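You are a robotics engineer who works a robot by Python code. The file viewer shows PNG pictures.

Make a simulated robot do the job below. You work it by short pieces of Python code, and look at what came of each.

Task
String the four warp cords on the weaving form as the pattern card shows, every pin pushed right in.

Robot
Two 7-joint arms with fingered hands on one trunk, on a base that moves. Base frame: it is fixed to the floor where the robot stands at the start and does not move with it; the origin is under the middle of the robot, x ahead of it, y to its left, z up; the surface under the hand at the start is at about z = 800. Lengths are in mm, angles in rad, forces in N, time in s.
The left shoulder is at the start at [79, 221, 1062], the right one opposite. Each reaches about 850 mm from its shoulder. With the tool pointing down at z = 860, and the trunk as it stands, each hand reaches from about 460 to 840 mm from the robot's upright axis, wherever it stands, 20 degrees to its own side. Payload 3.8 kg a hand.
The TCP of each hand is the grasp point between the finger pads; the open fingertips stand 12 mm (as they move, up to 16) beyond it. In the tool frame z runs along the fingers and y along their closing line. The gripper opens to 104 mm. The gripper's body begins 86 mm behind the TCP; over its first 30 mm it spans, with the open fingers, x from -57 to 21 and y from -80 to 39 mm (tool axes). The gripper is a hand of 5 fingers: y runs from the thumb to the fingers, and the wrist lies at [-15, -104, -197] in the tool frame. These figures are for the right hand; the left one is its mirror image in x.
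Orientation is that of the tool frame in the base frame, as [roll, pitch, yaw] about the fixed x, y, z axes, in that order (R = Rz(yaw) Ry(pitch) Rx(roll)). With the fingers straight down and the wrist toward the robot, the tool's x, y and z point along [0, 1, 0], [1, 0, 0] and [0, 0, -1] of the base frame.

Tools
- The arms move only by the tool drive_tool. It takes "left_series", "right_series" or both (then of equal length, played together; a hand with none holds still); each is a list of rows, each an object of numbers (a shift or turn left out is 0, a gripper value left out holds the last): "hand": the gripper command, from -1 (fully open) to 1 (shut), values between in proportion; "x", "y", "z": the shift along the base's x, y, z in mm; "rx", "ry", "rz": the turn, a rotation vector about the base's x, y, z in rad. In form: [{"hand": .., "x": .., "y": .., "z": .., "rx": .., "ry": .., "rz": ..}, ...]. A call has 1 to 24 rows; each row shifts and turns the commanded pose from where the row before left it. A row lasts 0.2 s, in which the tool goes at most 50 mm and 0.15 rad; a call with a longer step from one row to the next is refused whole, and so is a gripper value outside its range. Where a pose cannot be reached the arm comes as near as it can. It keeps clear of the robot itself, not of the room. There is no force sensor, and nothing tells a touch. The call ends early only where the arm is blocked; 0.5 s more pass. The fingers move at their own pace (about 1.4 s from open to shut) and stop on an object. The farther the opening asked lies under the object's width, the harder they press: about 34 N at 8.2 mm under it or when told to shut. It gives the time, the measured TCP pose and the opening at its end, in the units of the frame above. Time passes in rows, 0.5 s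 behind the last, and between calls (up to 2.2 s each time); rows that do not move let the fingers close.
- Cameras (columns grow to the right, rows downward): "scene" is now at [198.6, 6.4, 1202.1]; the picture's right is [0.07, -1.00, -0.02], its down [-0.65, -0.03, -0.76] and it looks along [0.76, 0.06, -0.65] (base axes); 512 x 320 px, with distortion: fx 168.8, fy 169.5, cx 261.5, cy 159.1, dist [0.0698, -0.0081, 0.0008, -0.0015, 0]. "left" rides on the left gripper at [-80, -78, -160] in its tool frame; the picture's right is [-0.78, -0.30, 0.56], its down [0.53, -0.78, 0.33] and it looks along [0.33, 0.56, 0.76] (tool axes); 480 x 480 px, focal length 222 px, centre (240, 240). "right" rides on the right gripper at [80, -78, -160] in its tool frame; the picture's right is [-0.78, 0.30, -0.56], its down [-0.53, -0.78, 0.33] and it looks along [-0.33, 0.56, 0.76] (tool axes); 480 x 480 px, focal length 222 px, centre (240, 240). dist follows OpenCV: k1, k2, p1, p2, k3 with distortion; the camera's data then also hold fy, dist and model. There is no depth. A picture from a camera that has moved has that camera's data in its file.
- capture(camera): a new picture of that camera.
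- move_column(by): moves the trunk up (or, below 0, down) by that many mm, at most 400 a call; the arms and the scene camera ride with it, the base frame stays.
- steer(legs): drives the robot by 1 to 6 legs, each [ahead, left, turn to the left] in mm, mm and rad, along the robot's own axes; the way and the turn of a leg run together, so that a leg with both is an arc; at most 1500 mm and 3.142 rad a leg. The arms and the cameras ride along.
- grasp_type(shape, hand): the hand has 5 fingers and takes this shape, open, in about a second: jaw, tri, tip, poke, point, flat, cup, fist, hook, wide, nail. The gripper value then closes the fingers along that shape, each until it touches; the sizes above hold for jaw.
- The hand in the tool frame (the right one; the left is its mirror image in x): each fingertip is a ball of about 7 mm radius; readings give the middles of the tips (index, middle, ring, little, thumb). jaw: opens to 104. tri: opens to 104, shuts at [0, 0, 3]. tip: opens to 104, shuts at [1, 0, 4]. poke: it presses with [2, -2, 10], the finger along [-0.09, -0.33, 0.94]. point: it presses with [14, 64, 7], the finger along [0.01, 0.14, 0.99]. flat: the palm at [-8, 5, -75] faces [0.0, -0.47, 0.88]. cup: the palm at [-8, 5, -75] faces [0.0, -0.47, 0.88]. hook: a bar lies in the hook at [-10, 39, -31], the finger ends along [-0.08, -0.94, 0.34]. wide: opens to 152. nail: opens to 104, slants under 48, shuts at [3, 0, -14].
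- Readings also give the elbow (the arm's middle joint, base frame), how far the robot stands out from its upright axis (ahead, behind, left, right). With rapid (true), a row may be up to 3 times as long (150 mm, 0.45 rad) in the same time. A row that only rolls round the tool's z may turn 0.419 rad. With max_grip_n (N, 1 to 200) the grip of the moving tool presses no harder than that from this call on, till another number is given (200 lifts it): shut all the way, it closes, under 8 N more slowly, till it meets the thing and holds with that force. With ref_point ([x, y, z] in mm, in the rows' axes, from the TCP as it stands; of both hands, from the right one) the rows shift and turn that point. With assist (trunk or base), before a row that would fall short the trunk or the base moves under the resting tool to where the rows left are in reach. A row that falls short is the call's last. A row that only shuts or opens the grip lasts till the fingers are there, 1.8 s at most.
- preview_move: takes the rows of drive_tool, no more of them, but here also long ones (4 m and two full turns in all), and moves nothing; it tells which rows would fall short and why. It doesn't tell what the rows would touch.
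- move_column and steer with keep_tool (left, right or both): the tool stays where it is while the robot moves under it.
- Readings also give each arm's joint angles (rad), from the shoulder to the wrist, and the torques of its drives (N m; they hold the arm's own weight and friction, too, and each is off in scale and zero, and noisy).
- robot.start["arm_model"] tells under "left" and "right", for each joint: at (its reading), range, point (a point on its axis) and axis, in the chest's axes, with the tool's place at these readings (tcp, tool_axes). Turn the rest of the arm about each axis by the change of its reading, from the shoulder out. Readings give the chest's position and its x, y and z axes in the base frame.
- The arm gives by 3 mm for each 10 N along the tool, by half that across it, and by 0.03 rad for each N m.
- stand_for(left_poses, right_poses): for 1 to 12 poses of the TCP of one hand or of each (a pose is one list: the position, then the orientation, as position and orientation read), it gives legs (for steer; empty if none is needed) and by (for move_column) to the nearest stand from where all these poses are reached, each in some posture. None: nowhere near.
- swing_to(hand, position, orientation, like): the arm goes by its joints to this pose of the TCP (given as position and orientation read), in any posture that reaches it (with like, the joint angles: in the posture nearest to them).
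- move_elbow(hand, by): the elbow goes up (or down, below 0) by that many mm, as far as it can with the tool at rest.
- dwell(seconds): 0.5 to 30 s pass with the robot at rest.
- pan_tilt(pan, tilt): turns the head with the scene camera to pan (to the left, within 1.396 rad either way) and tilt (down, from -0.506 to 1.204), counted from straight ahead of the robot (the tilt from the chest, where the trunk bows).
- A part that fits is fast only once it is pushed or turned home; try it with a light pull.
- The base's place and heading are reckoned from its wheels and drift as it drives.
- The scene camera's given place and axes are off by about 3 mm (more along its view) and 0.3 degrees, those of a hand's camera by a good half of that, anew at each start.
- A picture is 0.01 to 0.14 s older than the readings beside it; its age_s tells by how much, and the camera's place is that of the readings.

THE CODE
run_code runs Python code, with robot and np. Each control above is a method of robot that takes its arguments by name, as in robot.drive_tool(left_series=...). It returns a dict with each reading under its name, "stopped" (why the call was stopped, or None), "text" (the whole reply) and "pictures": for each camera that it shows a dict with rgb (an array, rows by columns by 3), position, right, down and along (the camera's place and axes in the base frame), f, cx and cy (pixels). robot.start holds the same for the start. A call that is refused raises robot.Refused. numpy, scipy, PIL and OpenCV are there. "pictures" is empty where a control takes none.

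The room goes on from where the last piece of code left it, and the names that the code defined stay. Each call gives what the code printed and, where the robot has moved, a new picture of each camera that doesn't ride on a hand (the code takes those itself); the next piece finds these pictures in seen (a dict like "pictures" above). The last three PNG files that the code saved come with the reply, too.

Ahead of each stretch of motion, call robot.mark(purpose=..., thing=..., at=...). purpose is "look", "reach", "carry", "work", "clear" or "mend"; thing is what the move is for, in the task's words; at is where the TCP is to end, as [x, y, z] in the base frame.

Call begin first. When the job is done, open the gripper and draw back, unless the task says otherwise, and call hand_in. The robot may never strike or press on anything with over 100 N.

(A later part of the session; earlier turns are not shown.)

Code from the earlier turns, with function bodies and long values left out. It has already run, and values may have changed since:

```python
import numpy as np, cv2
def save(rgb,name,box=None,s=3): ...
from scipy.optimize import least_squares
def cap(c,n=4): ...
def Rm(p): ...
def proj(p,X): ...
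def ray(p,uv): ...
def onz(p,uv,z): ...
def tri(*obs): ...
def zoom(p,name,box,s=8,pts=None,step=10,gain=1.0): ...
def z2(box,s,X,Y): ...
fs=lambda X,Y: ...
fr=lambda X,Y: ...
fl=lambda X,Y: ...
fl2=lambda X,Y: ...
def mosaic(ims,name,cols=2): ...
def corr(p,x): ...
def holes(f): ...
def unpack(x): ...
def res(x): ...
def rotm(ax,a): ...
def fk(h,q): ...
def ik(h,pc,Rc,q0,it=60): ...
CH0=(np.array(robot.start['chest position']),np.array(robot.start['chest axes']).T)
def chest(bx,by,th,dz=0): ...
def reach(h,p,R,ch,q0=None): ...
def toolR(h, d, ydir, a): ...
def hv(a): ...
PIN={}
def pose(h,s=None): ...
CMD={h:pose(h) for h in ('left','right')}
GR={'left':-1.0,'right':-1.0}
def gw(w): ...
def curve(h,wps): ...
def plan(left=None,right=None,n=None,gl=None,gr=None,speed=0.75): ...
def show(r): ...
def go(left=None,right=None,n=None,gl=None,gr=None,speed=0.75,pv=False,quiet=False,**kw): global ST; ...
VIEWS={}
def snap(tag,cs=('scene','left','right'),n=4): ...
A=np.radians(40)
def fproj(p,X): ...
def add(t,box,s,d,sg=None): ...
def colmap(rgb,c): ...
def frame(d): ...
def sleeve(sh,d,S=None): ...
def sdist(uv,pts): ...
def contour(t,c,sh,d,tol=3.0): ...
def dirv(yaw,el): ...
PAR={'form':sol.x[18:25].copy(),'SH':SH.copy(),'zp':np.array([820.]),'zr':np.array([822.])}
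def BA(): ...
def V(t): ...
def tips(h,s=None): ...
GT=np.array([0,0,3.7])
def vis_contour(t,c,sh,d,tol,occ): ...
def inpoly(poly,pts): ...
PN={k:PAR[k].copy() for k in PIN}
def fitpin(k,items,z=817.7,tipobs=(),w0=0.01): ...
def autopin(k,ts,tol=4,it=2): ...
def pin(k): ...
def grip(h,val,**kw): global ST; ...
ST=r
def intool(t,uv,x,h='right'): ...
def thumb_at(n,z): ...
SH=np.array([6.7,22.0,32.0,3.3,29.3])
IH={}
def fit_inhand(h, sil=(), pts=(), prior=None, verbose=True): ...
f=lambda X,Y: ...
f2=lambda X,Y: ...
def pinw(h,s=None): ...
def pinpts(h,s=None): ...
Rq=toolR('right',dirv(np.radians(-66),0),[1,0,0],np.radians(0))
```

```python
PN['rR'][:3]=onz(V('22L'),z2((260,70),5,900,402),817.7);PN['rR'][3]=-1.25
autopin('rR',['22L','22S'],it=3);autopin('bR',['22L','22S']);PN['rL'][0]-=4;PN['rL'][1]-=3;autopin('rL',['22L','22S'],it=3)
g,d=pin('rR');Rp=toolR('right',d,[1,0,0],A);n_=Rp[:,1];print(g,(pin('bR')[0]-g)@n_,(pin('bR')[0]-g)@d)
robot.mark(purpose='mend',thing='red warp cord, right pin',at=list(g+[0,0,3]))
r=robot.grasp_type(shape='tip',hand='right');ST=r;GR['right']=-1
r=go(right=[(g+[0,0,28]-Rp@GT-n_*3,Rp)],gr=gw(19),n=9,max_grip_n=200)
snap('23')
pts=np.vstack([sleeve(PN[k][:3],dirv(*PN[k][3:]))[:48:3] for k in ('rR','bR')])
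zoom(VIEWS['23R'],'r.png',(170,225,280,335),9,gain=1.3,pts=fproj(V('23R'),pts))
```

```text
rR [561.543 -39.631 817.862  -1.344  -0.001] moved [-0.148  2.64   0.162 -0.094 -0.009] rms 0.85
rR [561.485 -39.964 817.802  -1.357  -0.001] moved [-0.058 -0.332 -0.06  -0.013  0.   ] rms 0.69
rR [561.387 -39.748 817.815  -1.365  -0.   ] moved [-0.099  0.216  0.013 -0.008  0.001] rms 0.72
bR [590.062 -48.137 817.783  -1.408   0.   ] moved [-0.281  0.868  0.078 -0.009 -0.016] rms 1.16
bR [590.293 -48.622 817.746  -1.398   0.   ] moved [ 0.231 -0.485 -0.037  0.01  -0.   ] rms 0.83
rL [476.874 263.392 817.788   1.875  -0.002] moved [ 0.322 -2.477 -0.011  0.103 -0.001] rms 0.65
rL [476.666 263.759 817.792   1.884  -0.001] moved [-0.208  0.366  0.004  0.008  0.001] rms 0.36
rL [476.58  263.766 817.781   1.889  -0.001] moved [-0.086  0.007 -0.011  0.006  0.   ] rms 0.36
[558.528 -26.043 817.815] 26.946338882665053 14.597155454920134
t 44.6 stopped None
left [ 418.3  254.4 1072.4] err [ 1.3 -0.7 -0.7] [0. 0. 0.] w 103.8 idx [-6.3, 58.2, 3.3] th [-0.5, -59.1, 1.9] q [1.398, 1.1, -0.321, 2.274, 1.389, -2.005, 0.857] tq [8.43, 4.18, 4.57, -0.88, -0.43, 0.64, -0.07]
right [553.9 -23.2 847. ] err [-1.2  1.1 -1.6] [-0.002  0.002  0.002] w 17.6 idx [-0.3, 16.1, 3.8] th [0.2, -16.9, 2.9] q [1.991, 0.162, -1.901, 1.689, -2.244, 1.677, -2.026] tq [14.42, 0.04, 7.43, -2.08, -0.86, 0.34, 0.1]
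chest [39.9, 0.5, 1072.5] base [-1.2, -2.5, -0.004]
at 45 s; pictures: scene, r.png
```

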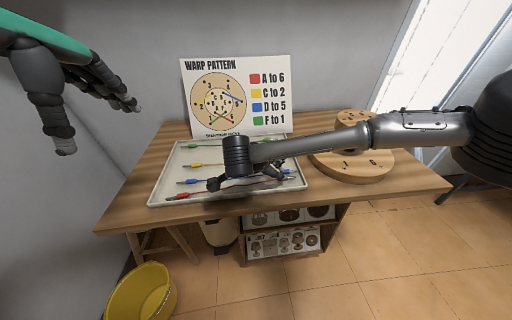

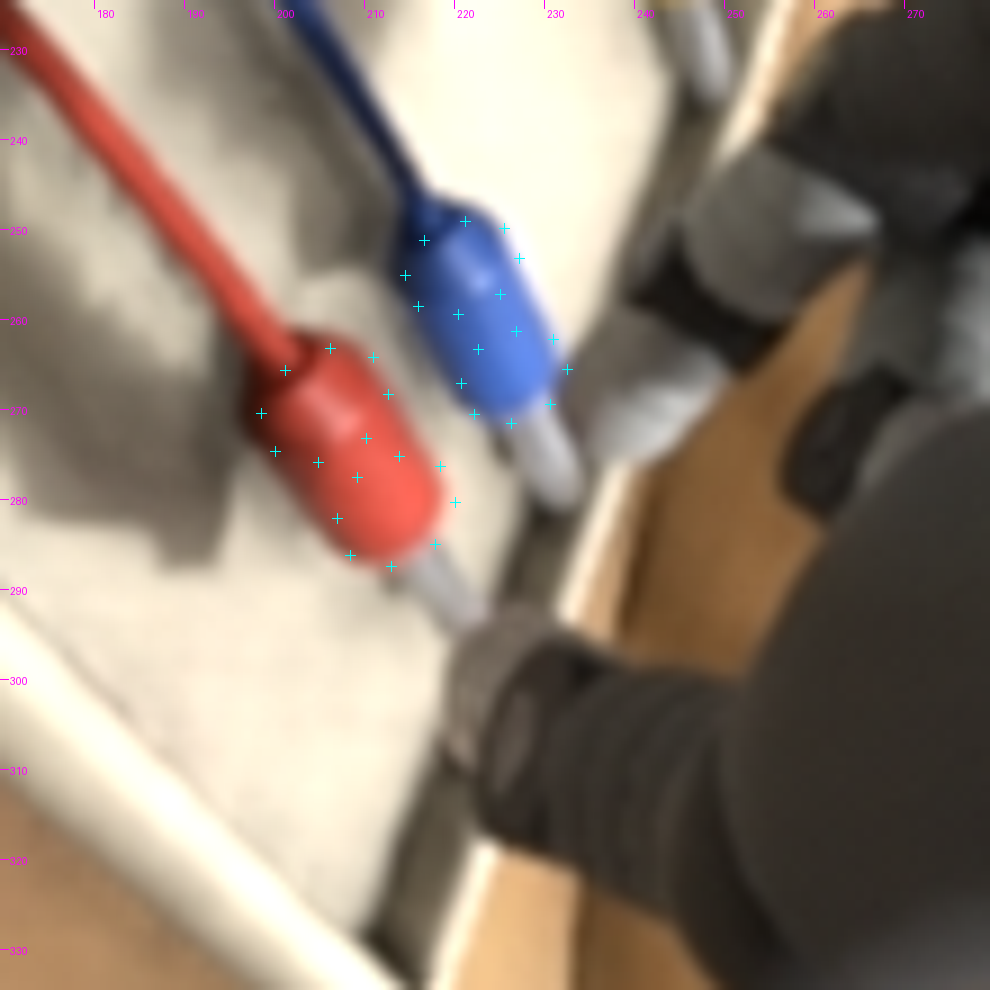

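```python
GT=np.array([0,-0.4,3.4])
pg=g+[0,0,816.6-g[2]]-Rp@GT-n_*1.0+d*0.5
r=go(right=[(pg,Rp)],n=4)
print(tips('right')[[0,4]],(tips('right')[[0,4]]-g)@n_,(tips('right')[[0,4]]-g)@d)
snap('24',('right','scene'))
zoom(VIEWS['24R'],'r.png',(190,235,280,325),9,gain=1.4,pts=fproj(V('24R'),pts))
```

```text
t 45.7 stopped None
left [ 418.4  254.6 1072.3] err [ 1.4 -0.5 -0.8] [0.    0.    0.002] w 103.8 idx [-6.3, 58.2, 3.3] th [-0.5, -59.1, 1.9] q [1.398, 1.1, -0.321, 2.274, 1.389, -2.005, 0.857] tq [9.03, 3.5, 4.5, -0.93, -0.43, 0.64, -0.09]
right [556.5 -22.2 819.2] err [-1.1  2.3 -0. ] [-0.002  0.002  0.002] w 18.0 idx [0.1, 16.2, 4.0] th [0.2, -16.9, 2.9] q [1.95, 0.141, -1.939, 1.66, -2.279, 1.646, -1.995] tq [13.19, -0.13, 6.26, -1.55, -0.72, 0.3, 0.2]
chest [39.9, 0.6, 1072.5] base [-1.2, -2.5, -0.004]
[[572.861 -21.31  816.044]
 [540.312 -27.362 816.887]] [ 14.998 -18.102] [-1.706 -2.429]
at 46 s; pictures: scene, r.png
```

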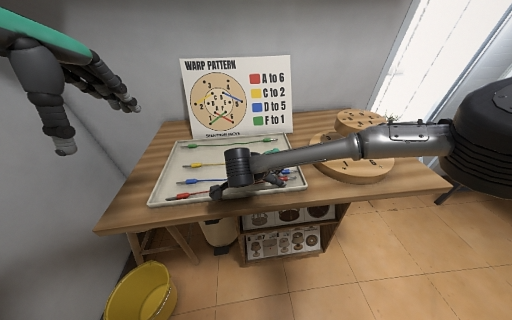

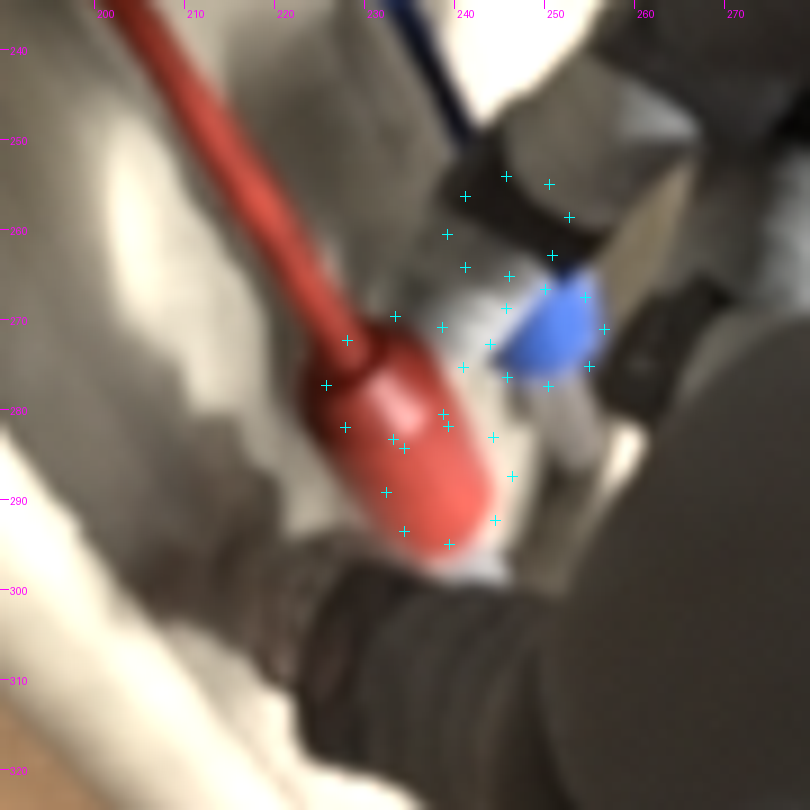

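```python
r=go(right=[(pg+[0,0,-0.8]+n_*0.7+d*1.5,Rp)],n=1,quiet=True)
r=grip('right',1,max_grip_n=15)
print(tips('right')[[0,4]],(tips('right')[[0,4]]-g)@n_,(tips('right')[[0,4]]-g)@d)
snap('25',('right',))
robot.mark(purpose='carry',thing='red warp cord, right pin',at=[560,-20,850])
r=go(right=[(CMD['right'][0]+[0,3,30],Rp)],n=4)
snap('26',('right','scene'),n=6)
mosaic([zoom(VIEWS[t],None,(205,250,265,315),11,gain=1.4) for t in ('25R','26R')],'r.png')
zoom(VIEWS['26S'],'s.png',(265,155,310,190),20,gain=1.0)
```

```text
t 46.9 stopped None
left [ 416.9  255.7 1072.5] err [-0.1  0.6 -0.6] [0.    0.    0.002] w 103.8 idx [-6.3, 58.2, 3.3] th [-0.5, -59.1, 1.9] q [1.396, 1.1, -0.321, 2.274, 1.389, -2.005, 0.857] tq [8.94, 3.47, 4.52, -0.97, -0.43, 0.63, -0.03]
right [557.5 -23.5 820.7] err [-1.1  2.3  2.3] [ 0.002 -0.005  0.004] w 7.3 idx [0.5, 13.1, 5.7] th [-0.2, -12.5, 3.0] q [1.95, 0.145, -1.941, 1.66, -2.285, 1.642, -1.995] tq [12.04, 1.03, 5.35, -1.27, -0.22, 0.33, 0.16]
chest [39.8, -0.2, 1071.9] base [-1.2, -2.5, -0.004]
[[571.022 -23.966 816.085]
 [545.721 -28.137 818.455]] [ 12.654 -12.965] [ 0.518 -0.565]
t 48.2 stopped None
left [ 417.2  255.4 1072.5] err [ 0.2  0.3 -0.6] [0. 0. 0.] w 103.8 idx [-6.3, 58.2, 3.3] th [-0.5, -59.1, 1.9] q [1.398, 1.1, -0.321, 2.274, 1.389, -2.005, 0.857] tq [8.79, 3.7, 4.4, -1.02, -0.41, 0.62, -0.06]
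right [555.2 -21.1 846.8] err [-3.4  1.7 -1.6] [-0.002  0.002  0.004] w 11.1 idx [0.6, 11.5, 4.5] th [-0.2, -12.5, 3.0] q [1.995, 0.157, -1.904, 1.681, -2.239, 1.669, -2.026] tq [14.62, 1.05, 7.01, -1.89, -0.95, 0.38, 0.1]
chest [40.6, -0.1, 1071.7] base [-1.2, -2.5, -0.004]
at 48 s; pictures: scene, r.png, s.png
```

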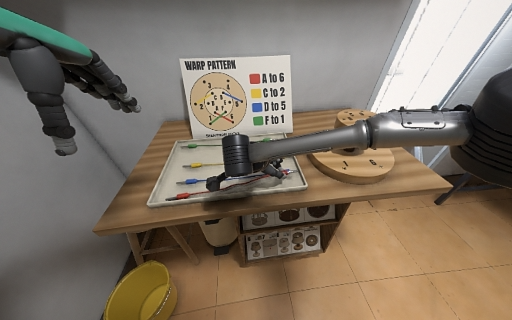

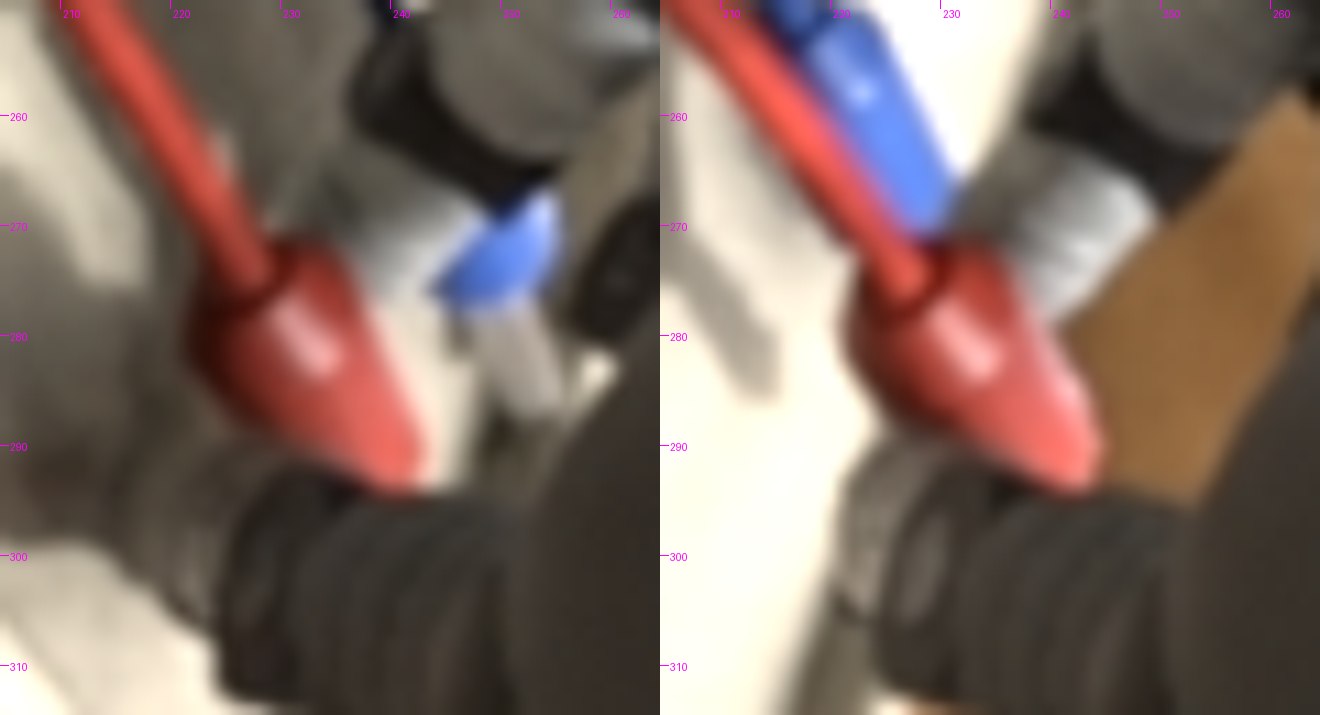

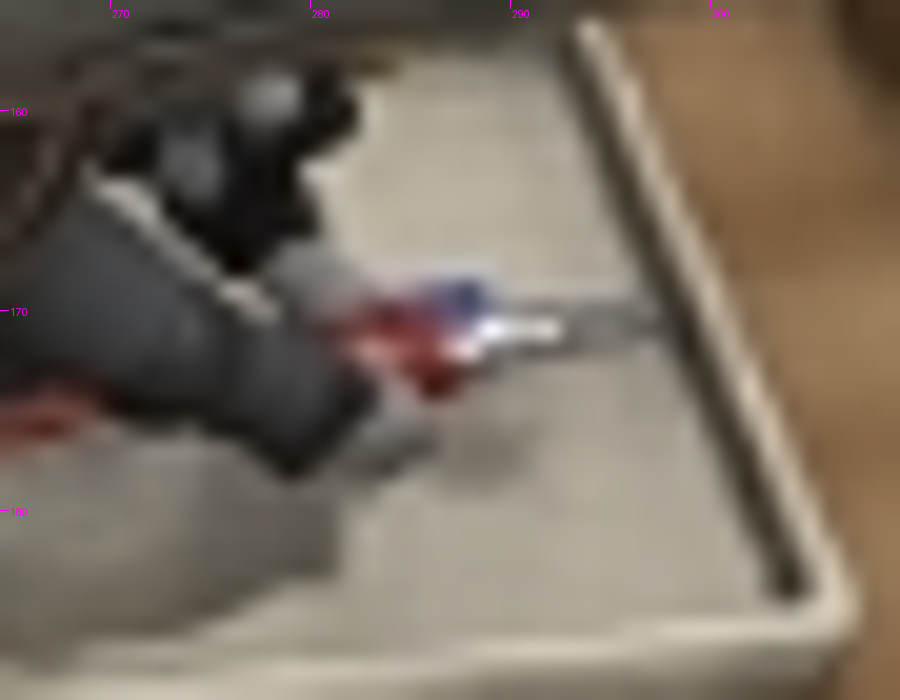

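```python
def chnow():return np.array(ST['chest position']),np.array(ST['chest axes']).T
for pos in ([490,235,818],[500,210,818]):
  for yw in (10,18,26,34):
    print(pos,yw,[np.round(reach('left',pos,toolR('left',hv(np.radians(90+yw)),[1,0,0],np.radians(a)),chnow(),ST['left_joint angles'])[1:],2) for a in (30,35,40)])
q=reach('left',[495,215,818],toolR('left',hv(np.radians(110)),[1,0,0],A),chnow(),ST['left_joint angles'])[0];print(q,(chnow()[1]@fk('left',q)[2].T).T+chnow()[0])
```

```text
[490, 235, 818] 10 [array([0.  , 0.24]), array([0. , 0.2]), array([0.  , 0.17])]
[490, 235, 818] 18 [array([0.  , 0.21]), array([0.  , 0.18]), array([0.  , 0.16])]
[490, 235, 818] 26 [array([0.  , 0.19]), array([0.  , 0.17]), array([0.  , 0.16])]
[490, 235, 818] 34 [array([0.  , 0.18]), array([0.  , 0.16]), array([0.  , 0.15])]
[500, 210, 818] 10 [array([0.  , 0.25]), array([0.  , 0.22]), array([0.  , 0.19])]
[500, 210, 818] 18 [array([0.  , 0.23]), array([0. , 0.2]), array([0.  , 0.19])]
[500, 210, 818] 26 [array([0.  , 0.21]), array([0.  , 0.19]), array([0.  , 0.18])]
[500, 210, 818] 34 [array([0. , 0.2]), array([0.  , 0.18]), array([0.  , 0.16])]
[ 2.083  0.551 -2.105  1.957  1.05  -1.829  1.494] [[  79.076  152.    1062.323]
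 [  79.076  221.    1062.316]
 [ 151.058  266.872 1082.163]
 [ 335.732  352.158 1117.402]
 [ 387.56   266.47  1074.448]
 [ 436.323   70.916  978.757]
 [ 457.764  108.789  945.07 ]]
at 48 s; pictures: none, as the robot has not moved
```

```python
robot.mark(purpose='carry',thing='red warp cord, right pin',at=[636,-32,862])
Rq=toolR('right',dirv(np.radians(-62),0),[1,0,0],np.radians(5))
r=go(right=[([636,-32,862],Rq)],n=9,max_grip_n=20)
snap('27')
mosaic([zoom(VIEWS[t],None,(205,250,265,315),11,gain=1.4) for t in ('26R','27R')],'r.png')
zoom(VIEWS['27L'],'l.png',(260,70,480,330),5,gain=1.2)
```

```text
t 50.5 stopped None
left [ 417.2  255.4 1072.5] err [ 0.2  0.3 -0.6] [0. 0. 0.] w 103.8 idx [-6.3, 58.2, 3.3] th [-0.5, -59.1, 1.9] q [1.398, 1.1, -0.321, 2.274, 1.389, -2.005, 0.857] tq [9.23, 2.9, 4.25, -0.94, -0.45, 0.61, -0.07]
right [634.5 -32.1 861.6] err [-1.5 -0.1 -0.4] [-0.002 -0.003  0.002] w 11.0 idx [0.6, 11.5, 4.5] th [0.0, -12.7, 3.0] q [1.887, 0.527, -1.677, 1.557, -1.958, 1.004, -2.489] tq [15.98, -0.64, 8.47, -1.11, -0.52, -0.42, 0.1]
chest [40.6, -0.1, 1071.7] base [-1.2, -2.5, -0.004]
at 51 s; pictures: scene, r.png, l.png
```

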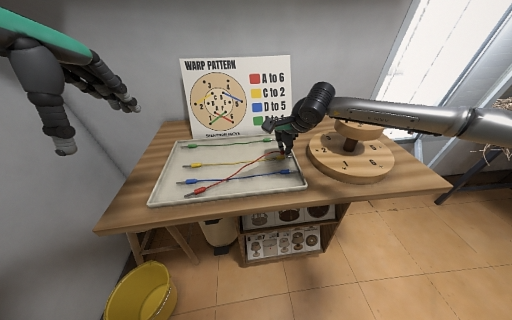

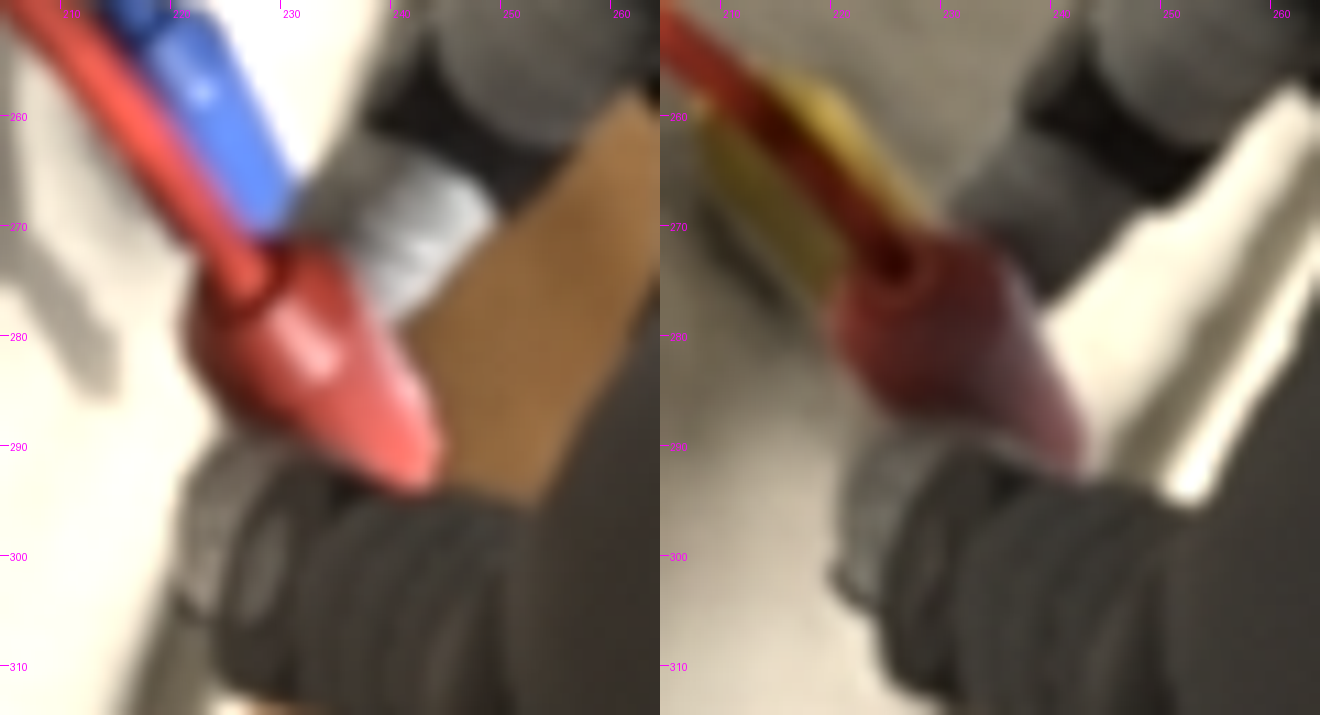

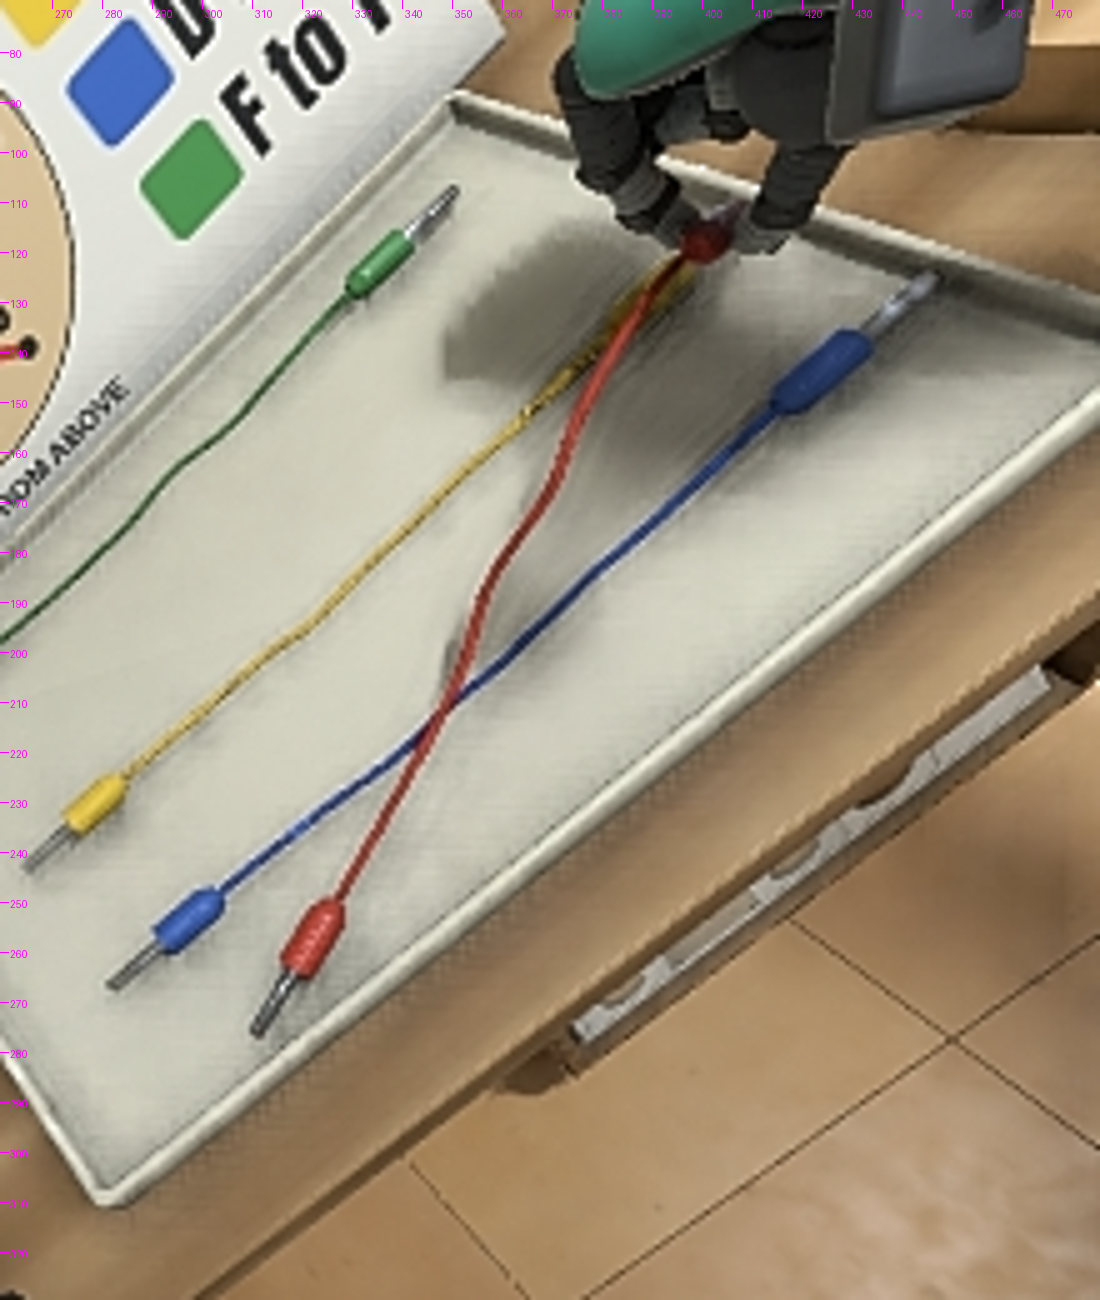

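```python
a_=onz(V('27L'),z2((260,70),5,298,972),817.7);b_=onz(V('27L'),z2((260,70),5,255,1035),817.7)
PN['rL']=np.array([*a_,np.arctan2(*(b_-a_)[[1,0]]),0]);autopin('rL',['27L','27S'],it=3)
g,d=pin('rL');print(g,np.degrees(PN['rL'][3]),'to rim centre',(g-PAR['tFL']-[3.5,0,0])@np.array([.984,.178,0]))
def body(h,p,R,q0=None,ch=None):
    ch=ch or chnow();q,e,mg=reach(h,p,R,ch,q0 if q0 is not None else ST[h+'_joint angles']);J=(ch[1]@fk(h,q)[2].T).T+ch[0];ax=(ch[1]@fk(h,q)[3].T).T
    s=1 if h=='right' else -1
    B=[(p+R@[s*a,b,c],r_,nm) for a,b,c,r_,nm in [(0,0,0,14,'tip'),(0,28,-25,12,'idx'),(0,-30,-22,13,'thumb'),(0,-40,-60,18,'thbase'),(-18,25,-45,20,'fing'),(-42,15,-50,16,'little'),(-40,0,-85,22,'palm'),(0,5,-85,22,'palm'),(-17,-35,-110,38,'palm'),(-15,-68,-150,42,'flange'),(80,-80,-166,24,'cam'),(45,-80,-165,14,'camarm')]]
    B+=[(J[6]+ax[6]*u,45,'wrist') for u in (0,50)]+[(J[5],45,'wrist')]
    B+=[(J[5]*u+J[3]*(1-u),30 if u>0.4 else 50,'fore') for u in np.linspace(0,.85,7)]
    return B,e,mg
def clear(B1,B2):
    return min((round(float(np.linalg.norm(a-b)-ra-rb)),na,nb) for a,ra,na in B1 for b,rb,nb in B2)
Rl=toolR('left',d,[1,0,0],A);BL,e,mg=body('left',g,Rl);print(e,mg)
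back=PN['rL'][:3]-d*32
for roll in (5,-15,-30,-50):
  for yw in (-62,-70):
    Rr=toolR('right',dirv(np.radians(yw),0),[1,0,0],np.radians(roll));pr=back+dirv(np.radians(yw),0)*240;pr[2]=868
    BR,e,mg=body('right',pr,Rr);print(roll,yw,pr.round(),round(e,3),round(mg,2),clear(BL,BR))
print(np.linalg.norm((CMD['right'][0]-back)[:2]))
```

```text
rL [493.84  220.358 817.856   2.067  -0.002] moved [ 2.332  0.121  0.156  0.017 -0.002] rms 1.28
rL [492.774 221.807 817.884   2.082  -0.004] moved [-1.066  1.449  0.027  0.014 -0.002] rms 0.65
rL [492.995 221.404 817.89    2.079  -0.004] moved [ 0.221 -0.403  0.006 -0.002  0.   ] rms 0.63
[499.814 209.176 817.89 ] 119.1451276395284 to rim centre 26.36759558970315
5.454226119317343e-16 0.1714175184525235
5 -62 [621. -18. 868.] 0.0 0.59 (1, 'wrist', 'cam')
5 -70 [591. -32. 868.] 0.0 0.75 (-10, 'wrist', 'cam')
-15 -62 [621. -18. 868.] 0.0 0.39 (60, 'wrist', 'cam')
-15 -70 [591. -32. 868.] 0.0 0.71 (48, 'wrist', 'cam')
-30 -62 [621. -18. 868.] 0.0 0.23 (73, 'cam', 'thumb')
-30 -70 [591. -32. 868.] 0.0 0.56 (57, 'cam', 'thumb')
-50 -62 [621. -18. 868.] 0.0 0.07 (79, 'cam', 'thumb')
-50 -70 [591. -32. 868.] 0.0 0.32 (62, 'cam', 'tip')
258.971094605478
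at 51 s; pictures: none, as the robot has not moved
```

```python
robot.mark(purpose='reach',thing='red warp cord, left pin',at=list(g+[0,0,3]))
r=robot.grasp_type(shape='tip',hand='left');ST=r
Rr=toolR('right',dirv(np.radians(-66),0),[1,0,0],np.radians(-22));pr=back+dirv(np.radians(-66),0)*246;pr[2]=866;print(pr)
Rl=toolR('left',dirv(np.radians(116),0),[1,0,0],A)
go(left=[(g+[0,0,32]-Rl@GT,Rl)],right=[(pr,Rr)],gl=gw(22),pv=True)
```

```text
[608.637 -31.277 866.   ]
9 rows every row is in reach
left fingertips at the last pose, as now bent (base frame): [[551.0, 234.0, 850.0], [507.0, 187.0, 891.0], [500.0, 191.0, 907.0], [497.0, 196.0, 919.0], [448.0, 182.0, 851.0]]
right fingertips at the last pose, as now bent (base frame): [[617.0, -23.0, 862.0], [618.0, -58.0, 917.0], [623.0, -76.0, 918.0], [628.0, -88.0, 918.0], [596.0, -34.0, 863.0]]
at 52 s; pictures: scene
```

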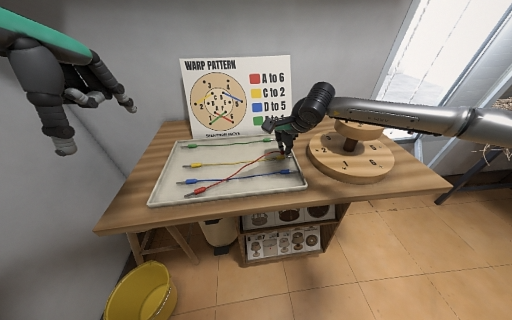

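```python
r=go(left=[(g+[0,0,32]-Rl@GT,Rl)],right=[(pr,Rr)],gl=gw(22),n=11)
snap('28')
pts=np.vstack([sleeve(PN[k][:3],dirv(*PN[k][3:]))[:48:3] for k in ('rL','bL')])
zoom(VIEWS['28L'],'l.png',(190,215,330,335),8,gain=1.3,pts=fproj(V('28L'),pts))
zoom(VIEWS['28R'],'r.png',(0,0,480,480),2,step=40)
zoom(VIEWS['28S'],'s.png',(140,100,330,215),7,gain=1.2)
```

```text
t 54.9 stopped None
left [502.8 206.4 850.5] err [ 1.7 -1.  -2. ] [ 0.007 -0.002  0.006] w 22.9 idx [0.1, 17.8, 3.3] th [-0.8, -19.8, 3.2] q [1.963, 0.559, -1.878, 1.864, 1.025, -2.023, 1.429] tq [14.8, 0.76, 6.4, -0.02, -0.51, -0.68, -0.04]
right [607.4 -30.  865.9] err [-1.2  1.3 -0.1] [ 0.002 -0.001 -0.001] w 11.1 idx [0.6, 11.5, 4.5] th [0.0, -12.7, 3.0] q [1.742, 0.714, -1.532, 1.607, -1.639, 0.824, -2.531] tq [15.46, 0.6, 8.78, 0.24, -0.23, -0.68, 0.12]
chest [41.3, -0.3, 1072.1] base [-1.2, -2.5, -0.004]
at 55 s; pictures: scene, l.png, r.png, s.png
```

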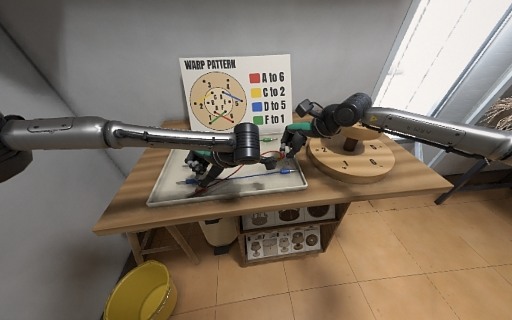

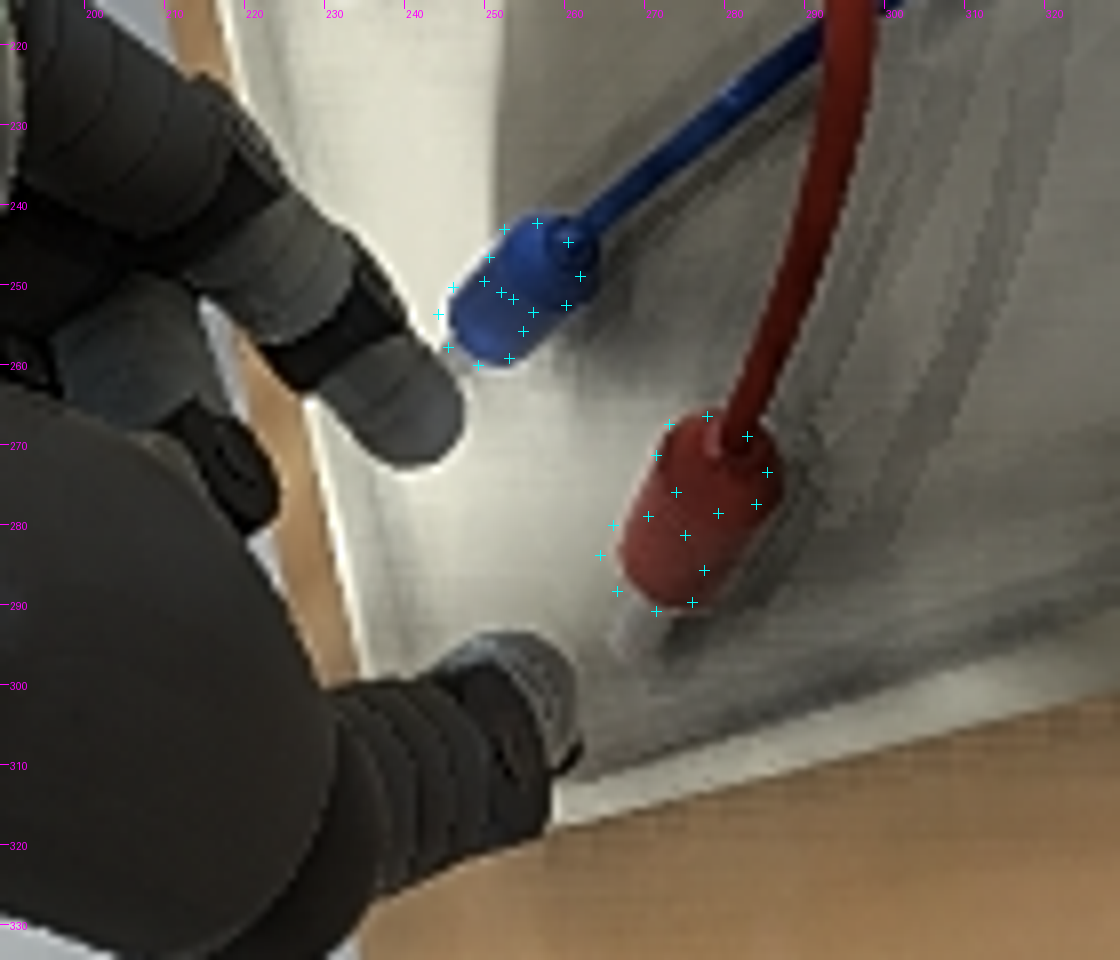

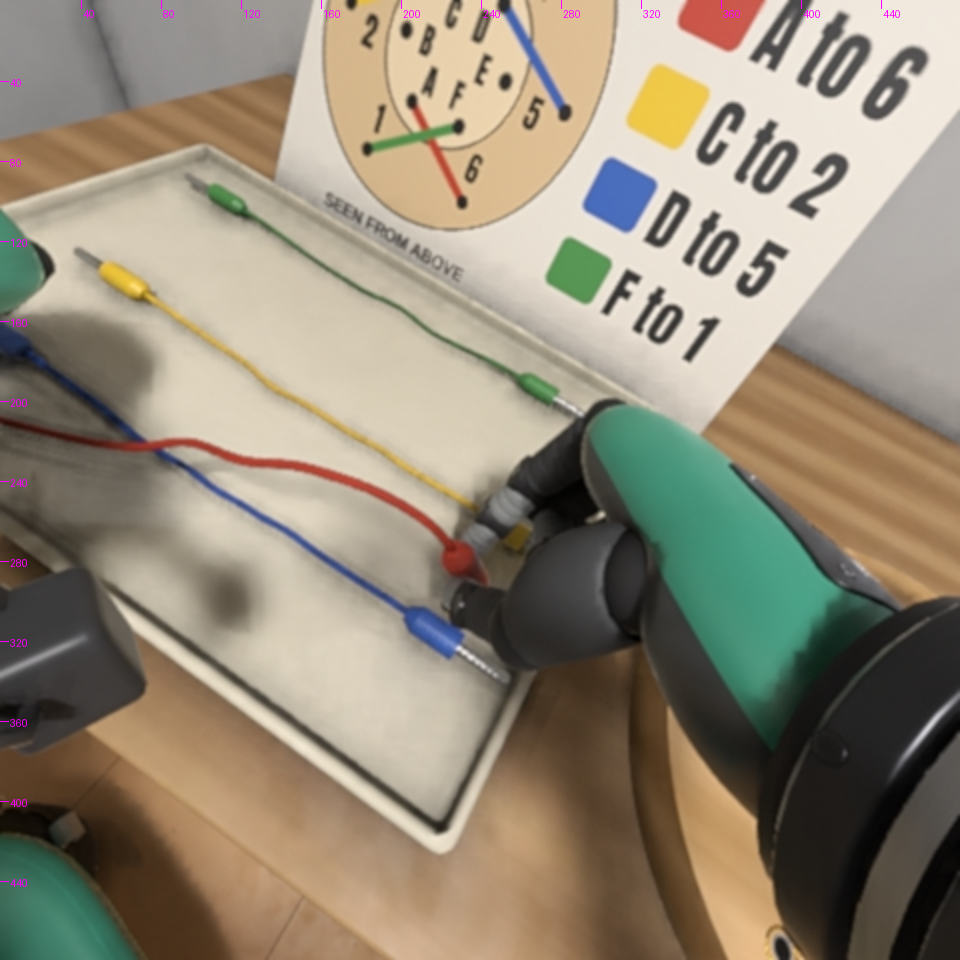

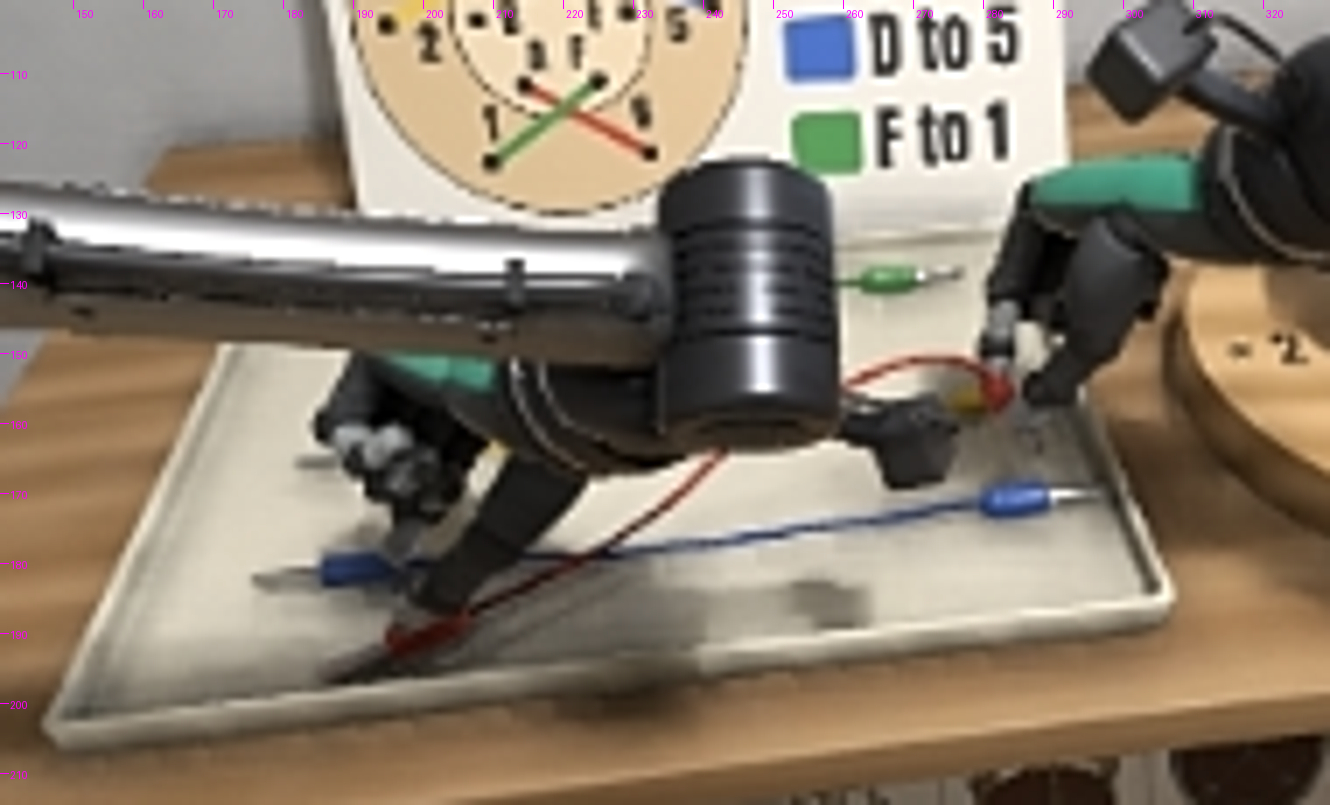

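```python
x0=PN['rL'].copy();xb=PN['bL'].copy()
autopin('rL',['28L'],tol=3);autopin('bL',['28L'],tol=3)
g,d=pin('rL');Rl=toolR('left',dirv(np.radians(116),0),[1,0,0],A);n_=Rl[:,1];print(g,np.degrees(PN['rL'][3]))
pg=g+[0,0,817.2-g[2]]-Rl@GT+n_*1.2
pg+=np.array([-1.0,0.7,0])
go(left=[(pg,Rl)],gl=gw(18),n=5,pv=True)
r=go(left=[(pg,Rl)],gl=gw(18),n=6)
print(tips('left')[[0,4]],(tips('left')[[0,4]]-g)@n_,(tips('left')[[0,4]]-g)@d)
snap('29',('left',))
zoom(VIEWS['29L'],'l.png',(205,240,290,325),10,gain=1.6)
```

```text
rL [493.545 217.325 817.581   2.119  -0.002] moved [ 0.55  -4.079 -0.308  0.039  0.002] rms 0.91
rL [493.533 217.37  817.591   2.116  -0.002] moved [-0.012  0.045  0.01  -0.003  0.   ] rms 1.1
bL [529.167 257.197 817.656   1.797   0.001] moved [-0.228 -4.209 -0.063  0.025  0.001] rms 0.55
bL [529.154 256.766 817.665   1.802   0.003] moved [-0.013 -0.431  0.01   0.005  0.002] rms 0.73
[500.792 205.398 817.591] 121.22908113131533
5 rows every row is in reach
left fingertips at the last pose, as now bent (base frame): [[517.0, 215.0, 816.0], [509.0, 182.0, 861.0], [503.0, 187.0, 877.0], [500.0, 190.0, 889.0], [484.0, 198.0, 817.0]]
t 56.6 stopped None
left [501.9 204.  821.2] err [-0.3 -0.8  1.4] [0.007 0.001 0.007] w 15.0 idx [0.0, 15.8, 4.1] th [-0.6, -16.0, 2.7] q [2.063, 0.483, -2.068, 1.847, 1.126, -1.887, 1.531] tq [14.04, 0.52, 6.02, -0.65, -0.39, -0.71, -0.05]
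right [607.7 -30.  866.3] err [-0.9  1.3  0.3] [ 0.002 -0.001 -0.001] w 11.1 idx [0.6, 11.5, 4.5] th [0.0, -12.7, 3.0] q [1.749, 0.716, -1.529, 1.613, -1.637, 0.829, -2.529] tq [14.41, -0.55, 8.65, -0.32, -0.08, -0.83, 0.05]
chest [41.5, 1.3, 1068.9] base [-1.1, -2.5, -0.004]
[[514.877 213.41  818.121]
 [487.001 198.045 818.711]] [ 16.172 -15.619] [-0.452  0.862]
at 57 s; pictures: scene, l.png
```

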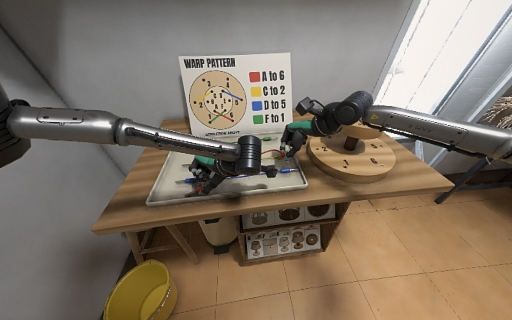

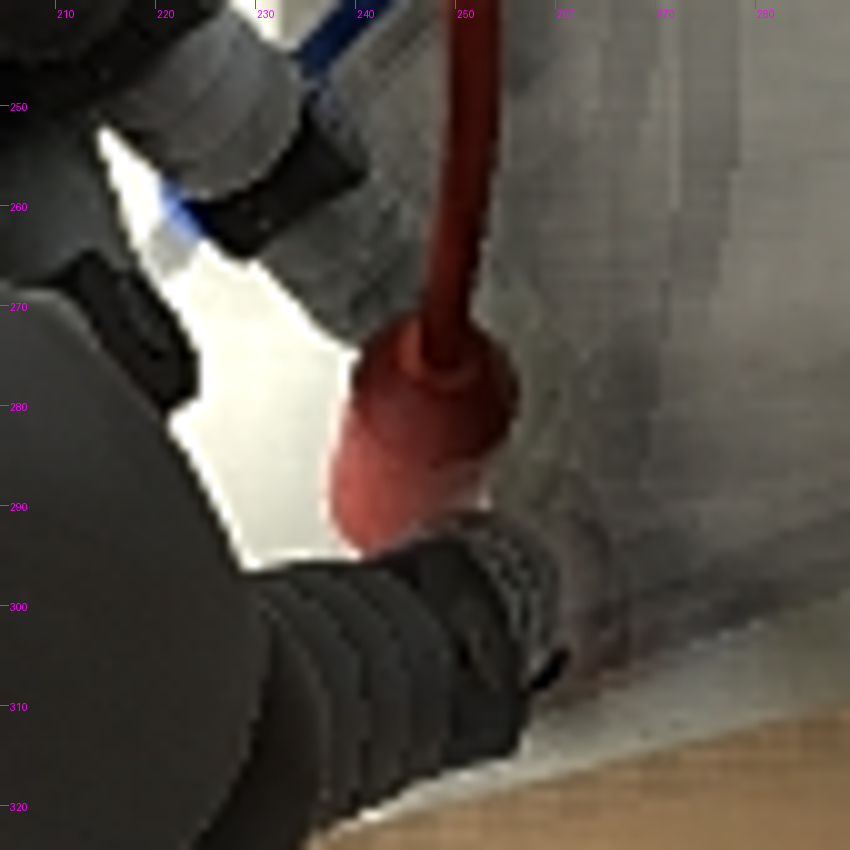

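```python
r=go(left=[(pg+[0,0,-0.6],Rl)],n=1,quiet=True)
r=grip('left',1,max_grip_n=15)
print(tips('left')[[0,4]])
snap('30',('left',))
robot.mark(purpose='carry',thing='red warp cord',at=[505,198,850])
r=go(left=[(CMD['left'][0]+[2,-4,30],Rl)],n=4)
snap('31',('left',))
mosaic([zoom(VIEWS[t],None,(215,250,275,315),11,gain=1.5) for t in ('30L','31L')],'l.png')
```

```text
t 58.4 stopped None
left [502.  203.7 820.7] err [-0.2 -1.1  1.5] [ 0.008 -0.001  0.006] w 10.6 idx [-0.7, 10.7, 3.6] th [0.6, -14.3, 3.5] q [2.059, 0.483, -2.068, 1.845, 1.124, -1.885, 1.532] tq [14.27, -0.17, 5.79, -0.85, -0.47, -0.68, -0.03]
right [607.3 -30.2 865.9] err [-1.3  1.1 -0.1] [ 0.002 -0.001 -0.001] w 10.7 idx [0.6, 11.5, 4.5] th [0.7, -11.4, 2.6] q [1.749, 0.716, -1.529, 1.613, -1.637, 0.829, -2.529] tq [15.05, 0.08, 8.46, -0.09, -0.16, -0.79, 0.09]
chest [41.0, 1.1, 1068.9] base [-1.2, -2.5, -0.004]
[[510.803 210.069 817.558]
 [487.987 199.8   818.351]]
t 60.3 stopped None
left [505.2 199.8 848.8] err [ 1.  -1.  -0.4] [ 0.007 -0.002  0.006] w 10.6 idx [-0.7, 10.7, 3.6] th [0.6, -14.3, 3.5] q [2.169, 0.463, -2.089, 1.85, 1.215, -1.876, 1.51] tq [14.19, -0.33, 5.75, -1.33, -0.54, -0.74, -0.04]
right [607.4 -30.2 866.2] err [-1.2  1.1  0.2] [ 0.002 -0.001 -0.001] w 10.7 idx [0.6, 11.5, 4.5] th [0.9, -12.6, 2.7] q [1.754, 0.719, -1.525, 1.616, -1.637, 0.834, -2.525] tq [14.47, -0.47, 8.49, -0.23, -0.18, -0.8, 0.1]
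chest [41.8, -0.2, 1066.8] base [-1.2, -2.5, -0.004]
at 60 s; pictures: scene, l.png
```

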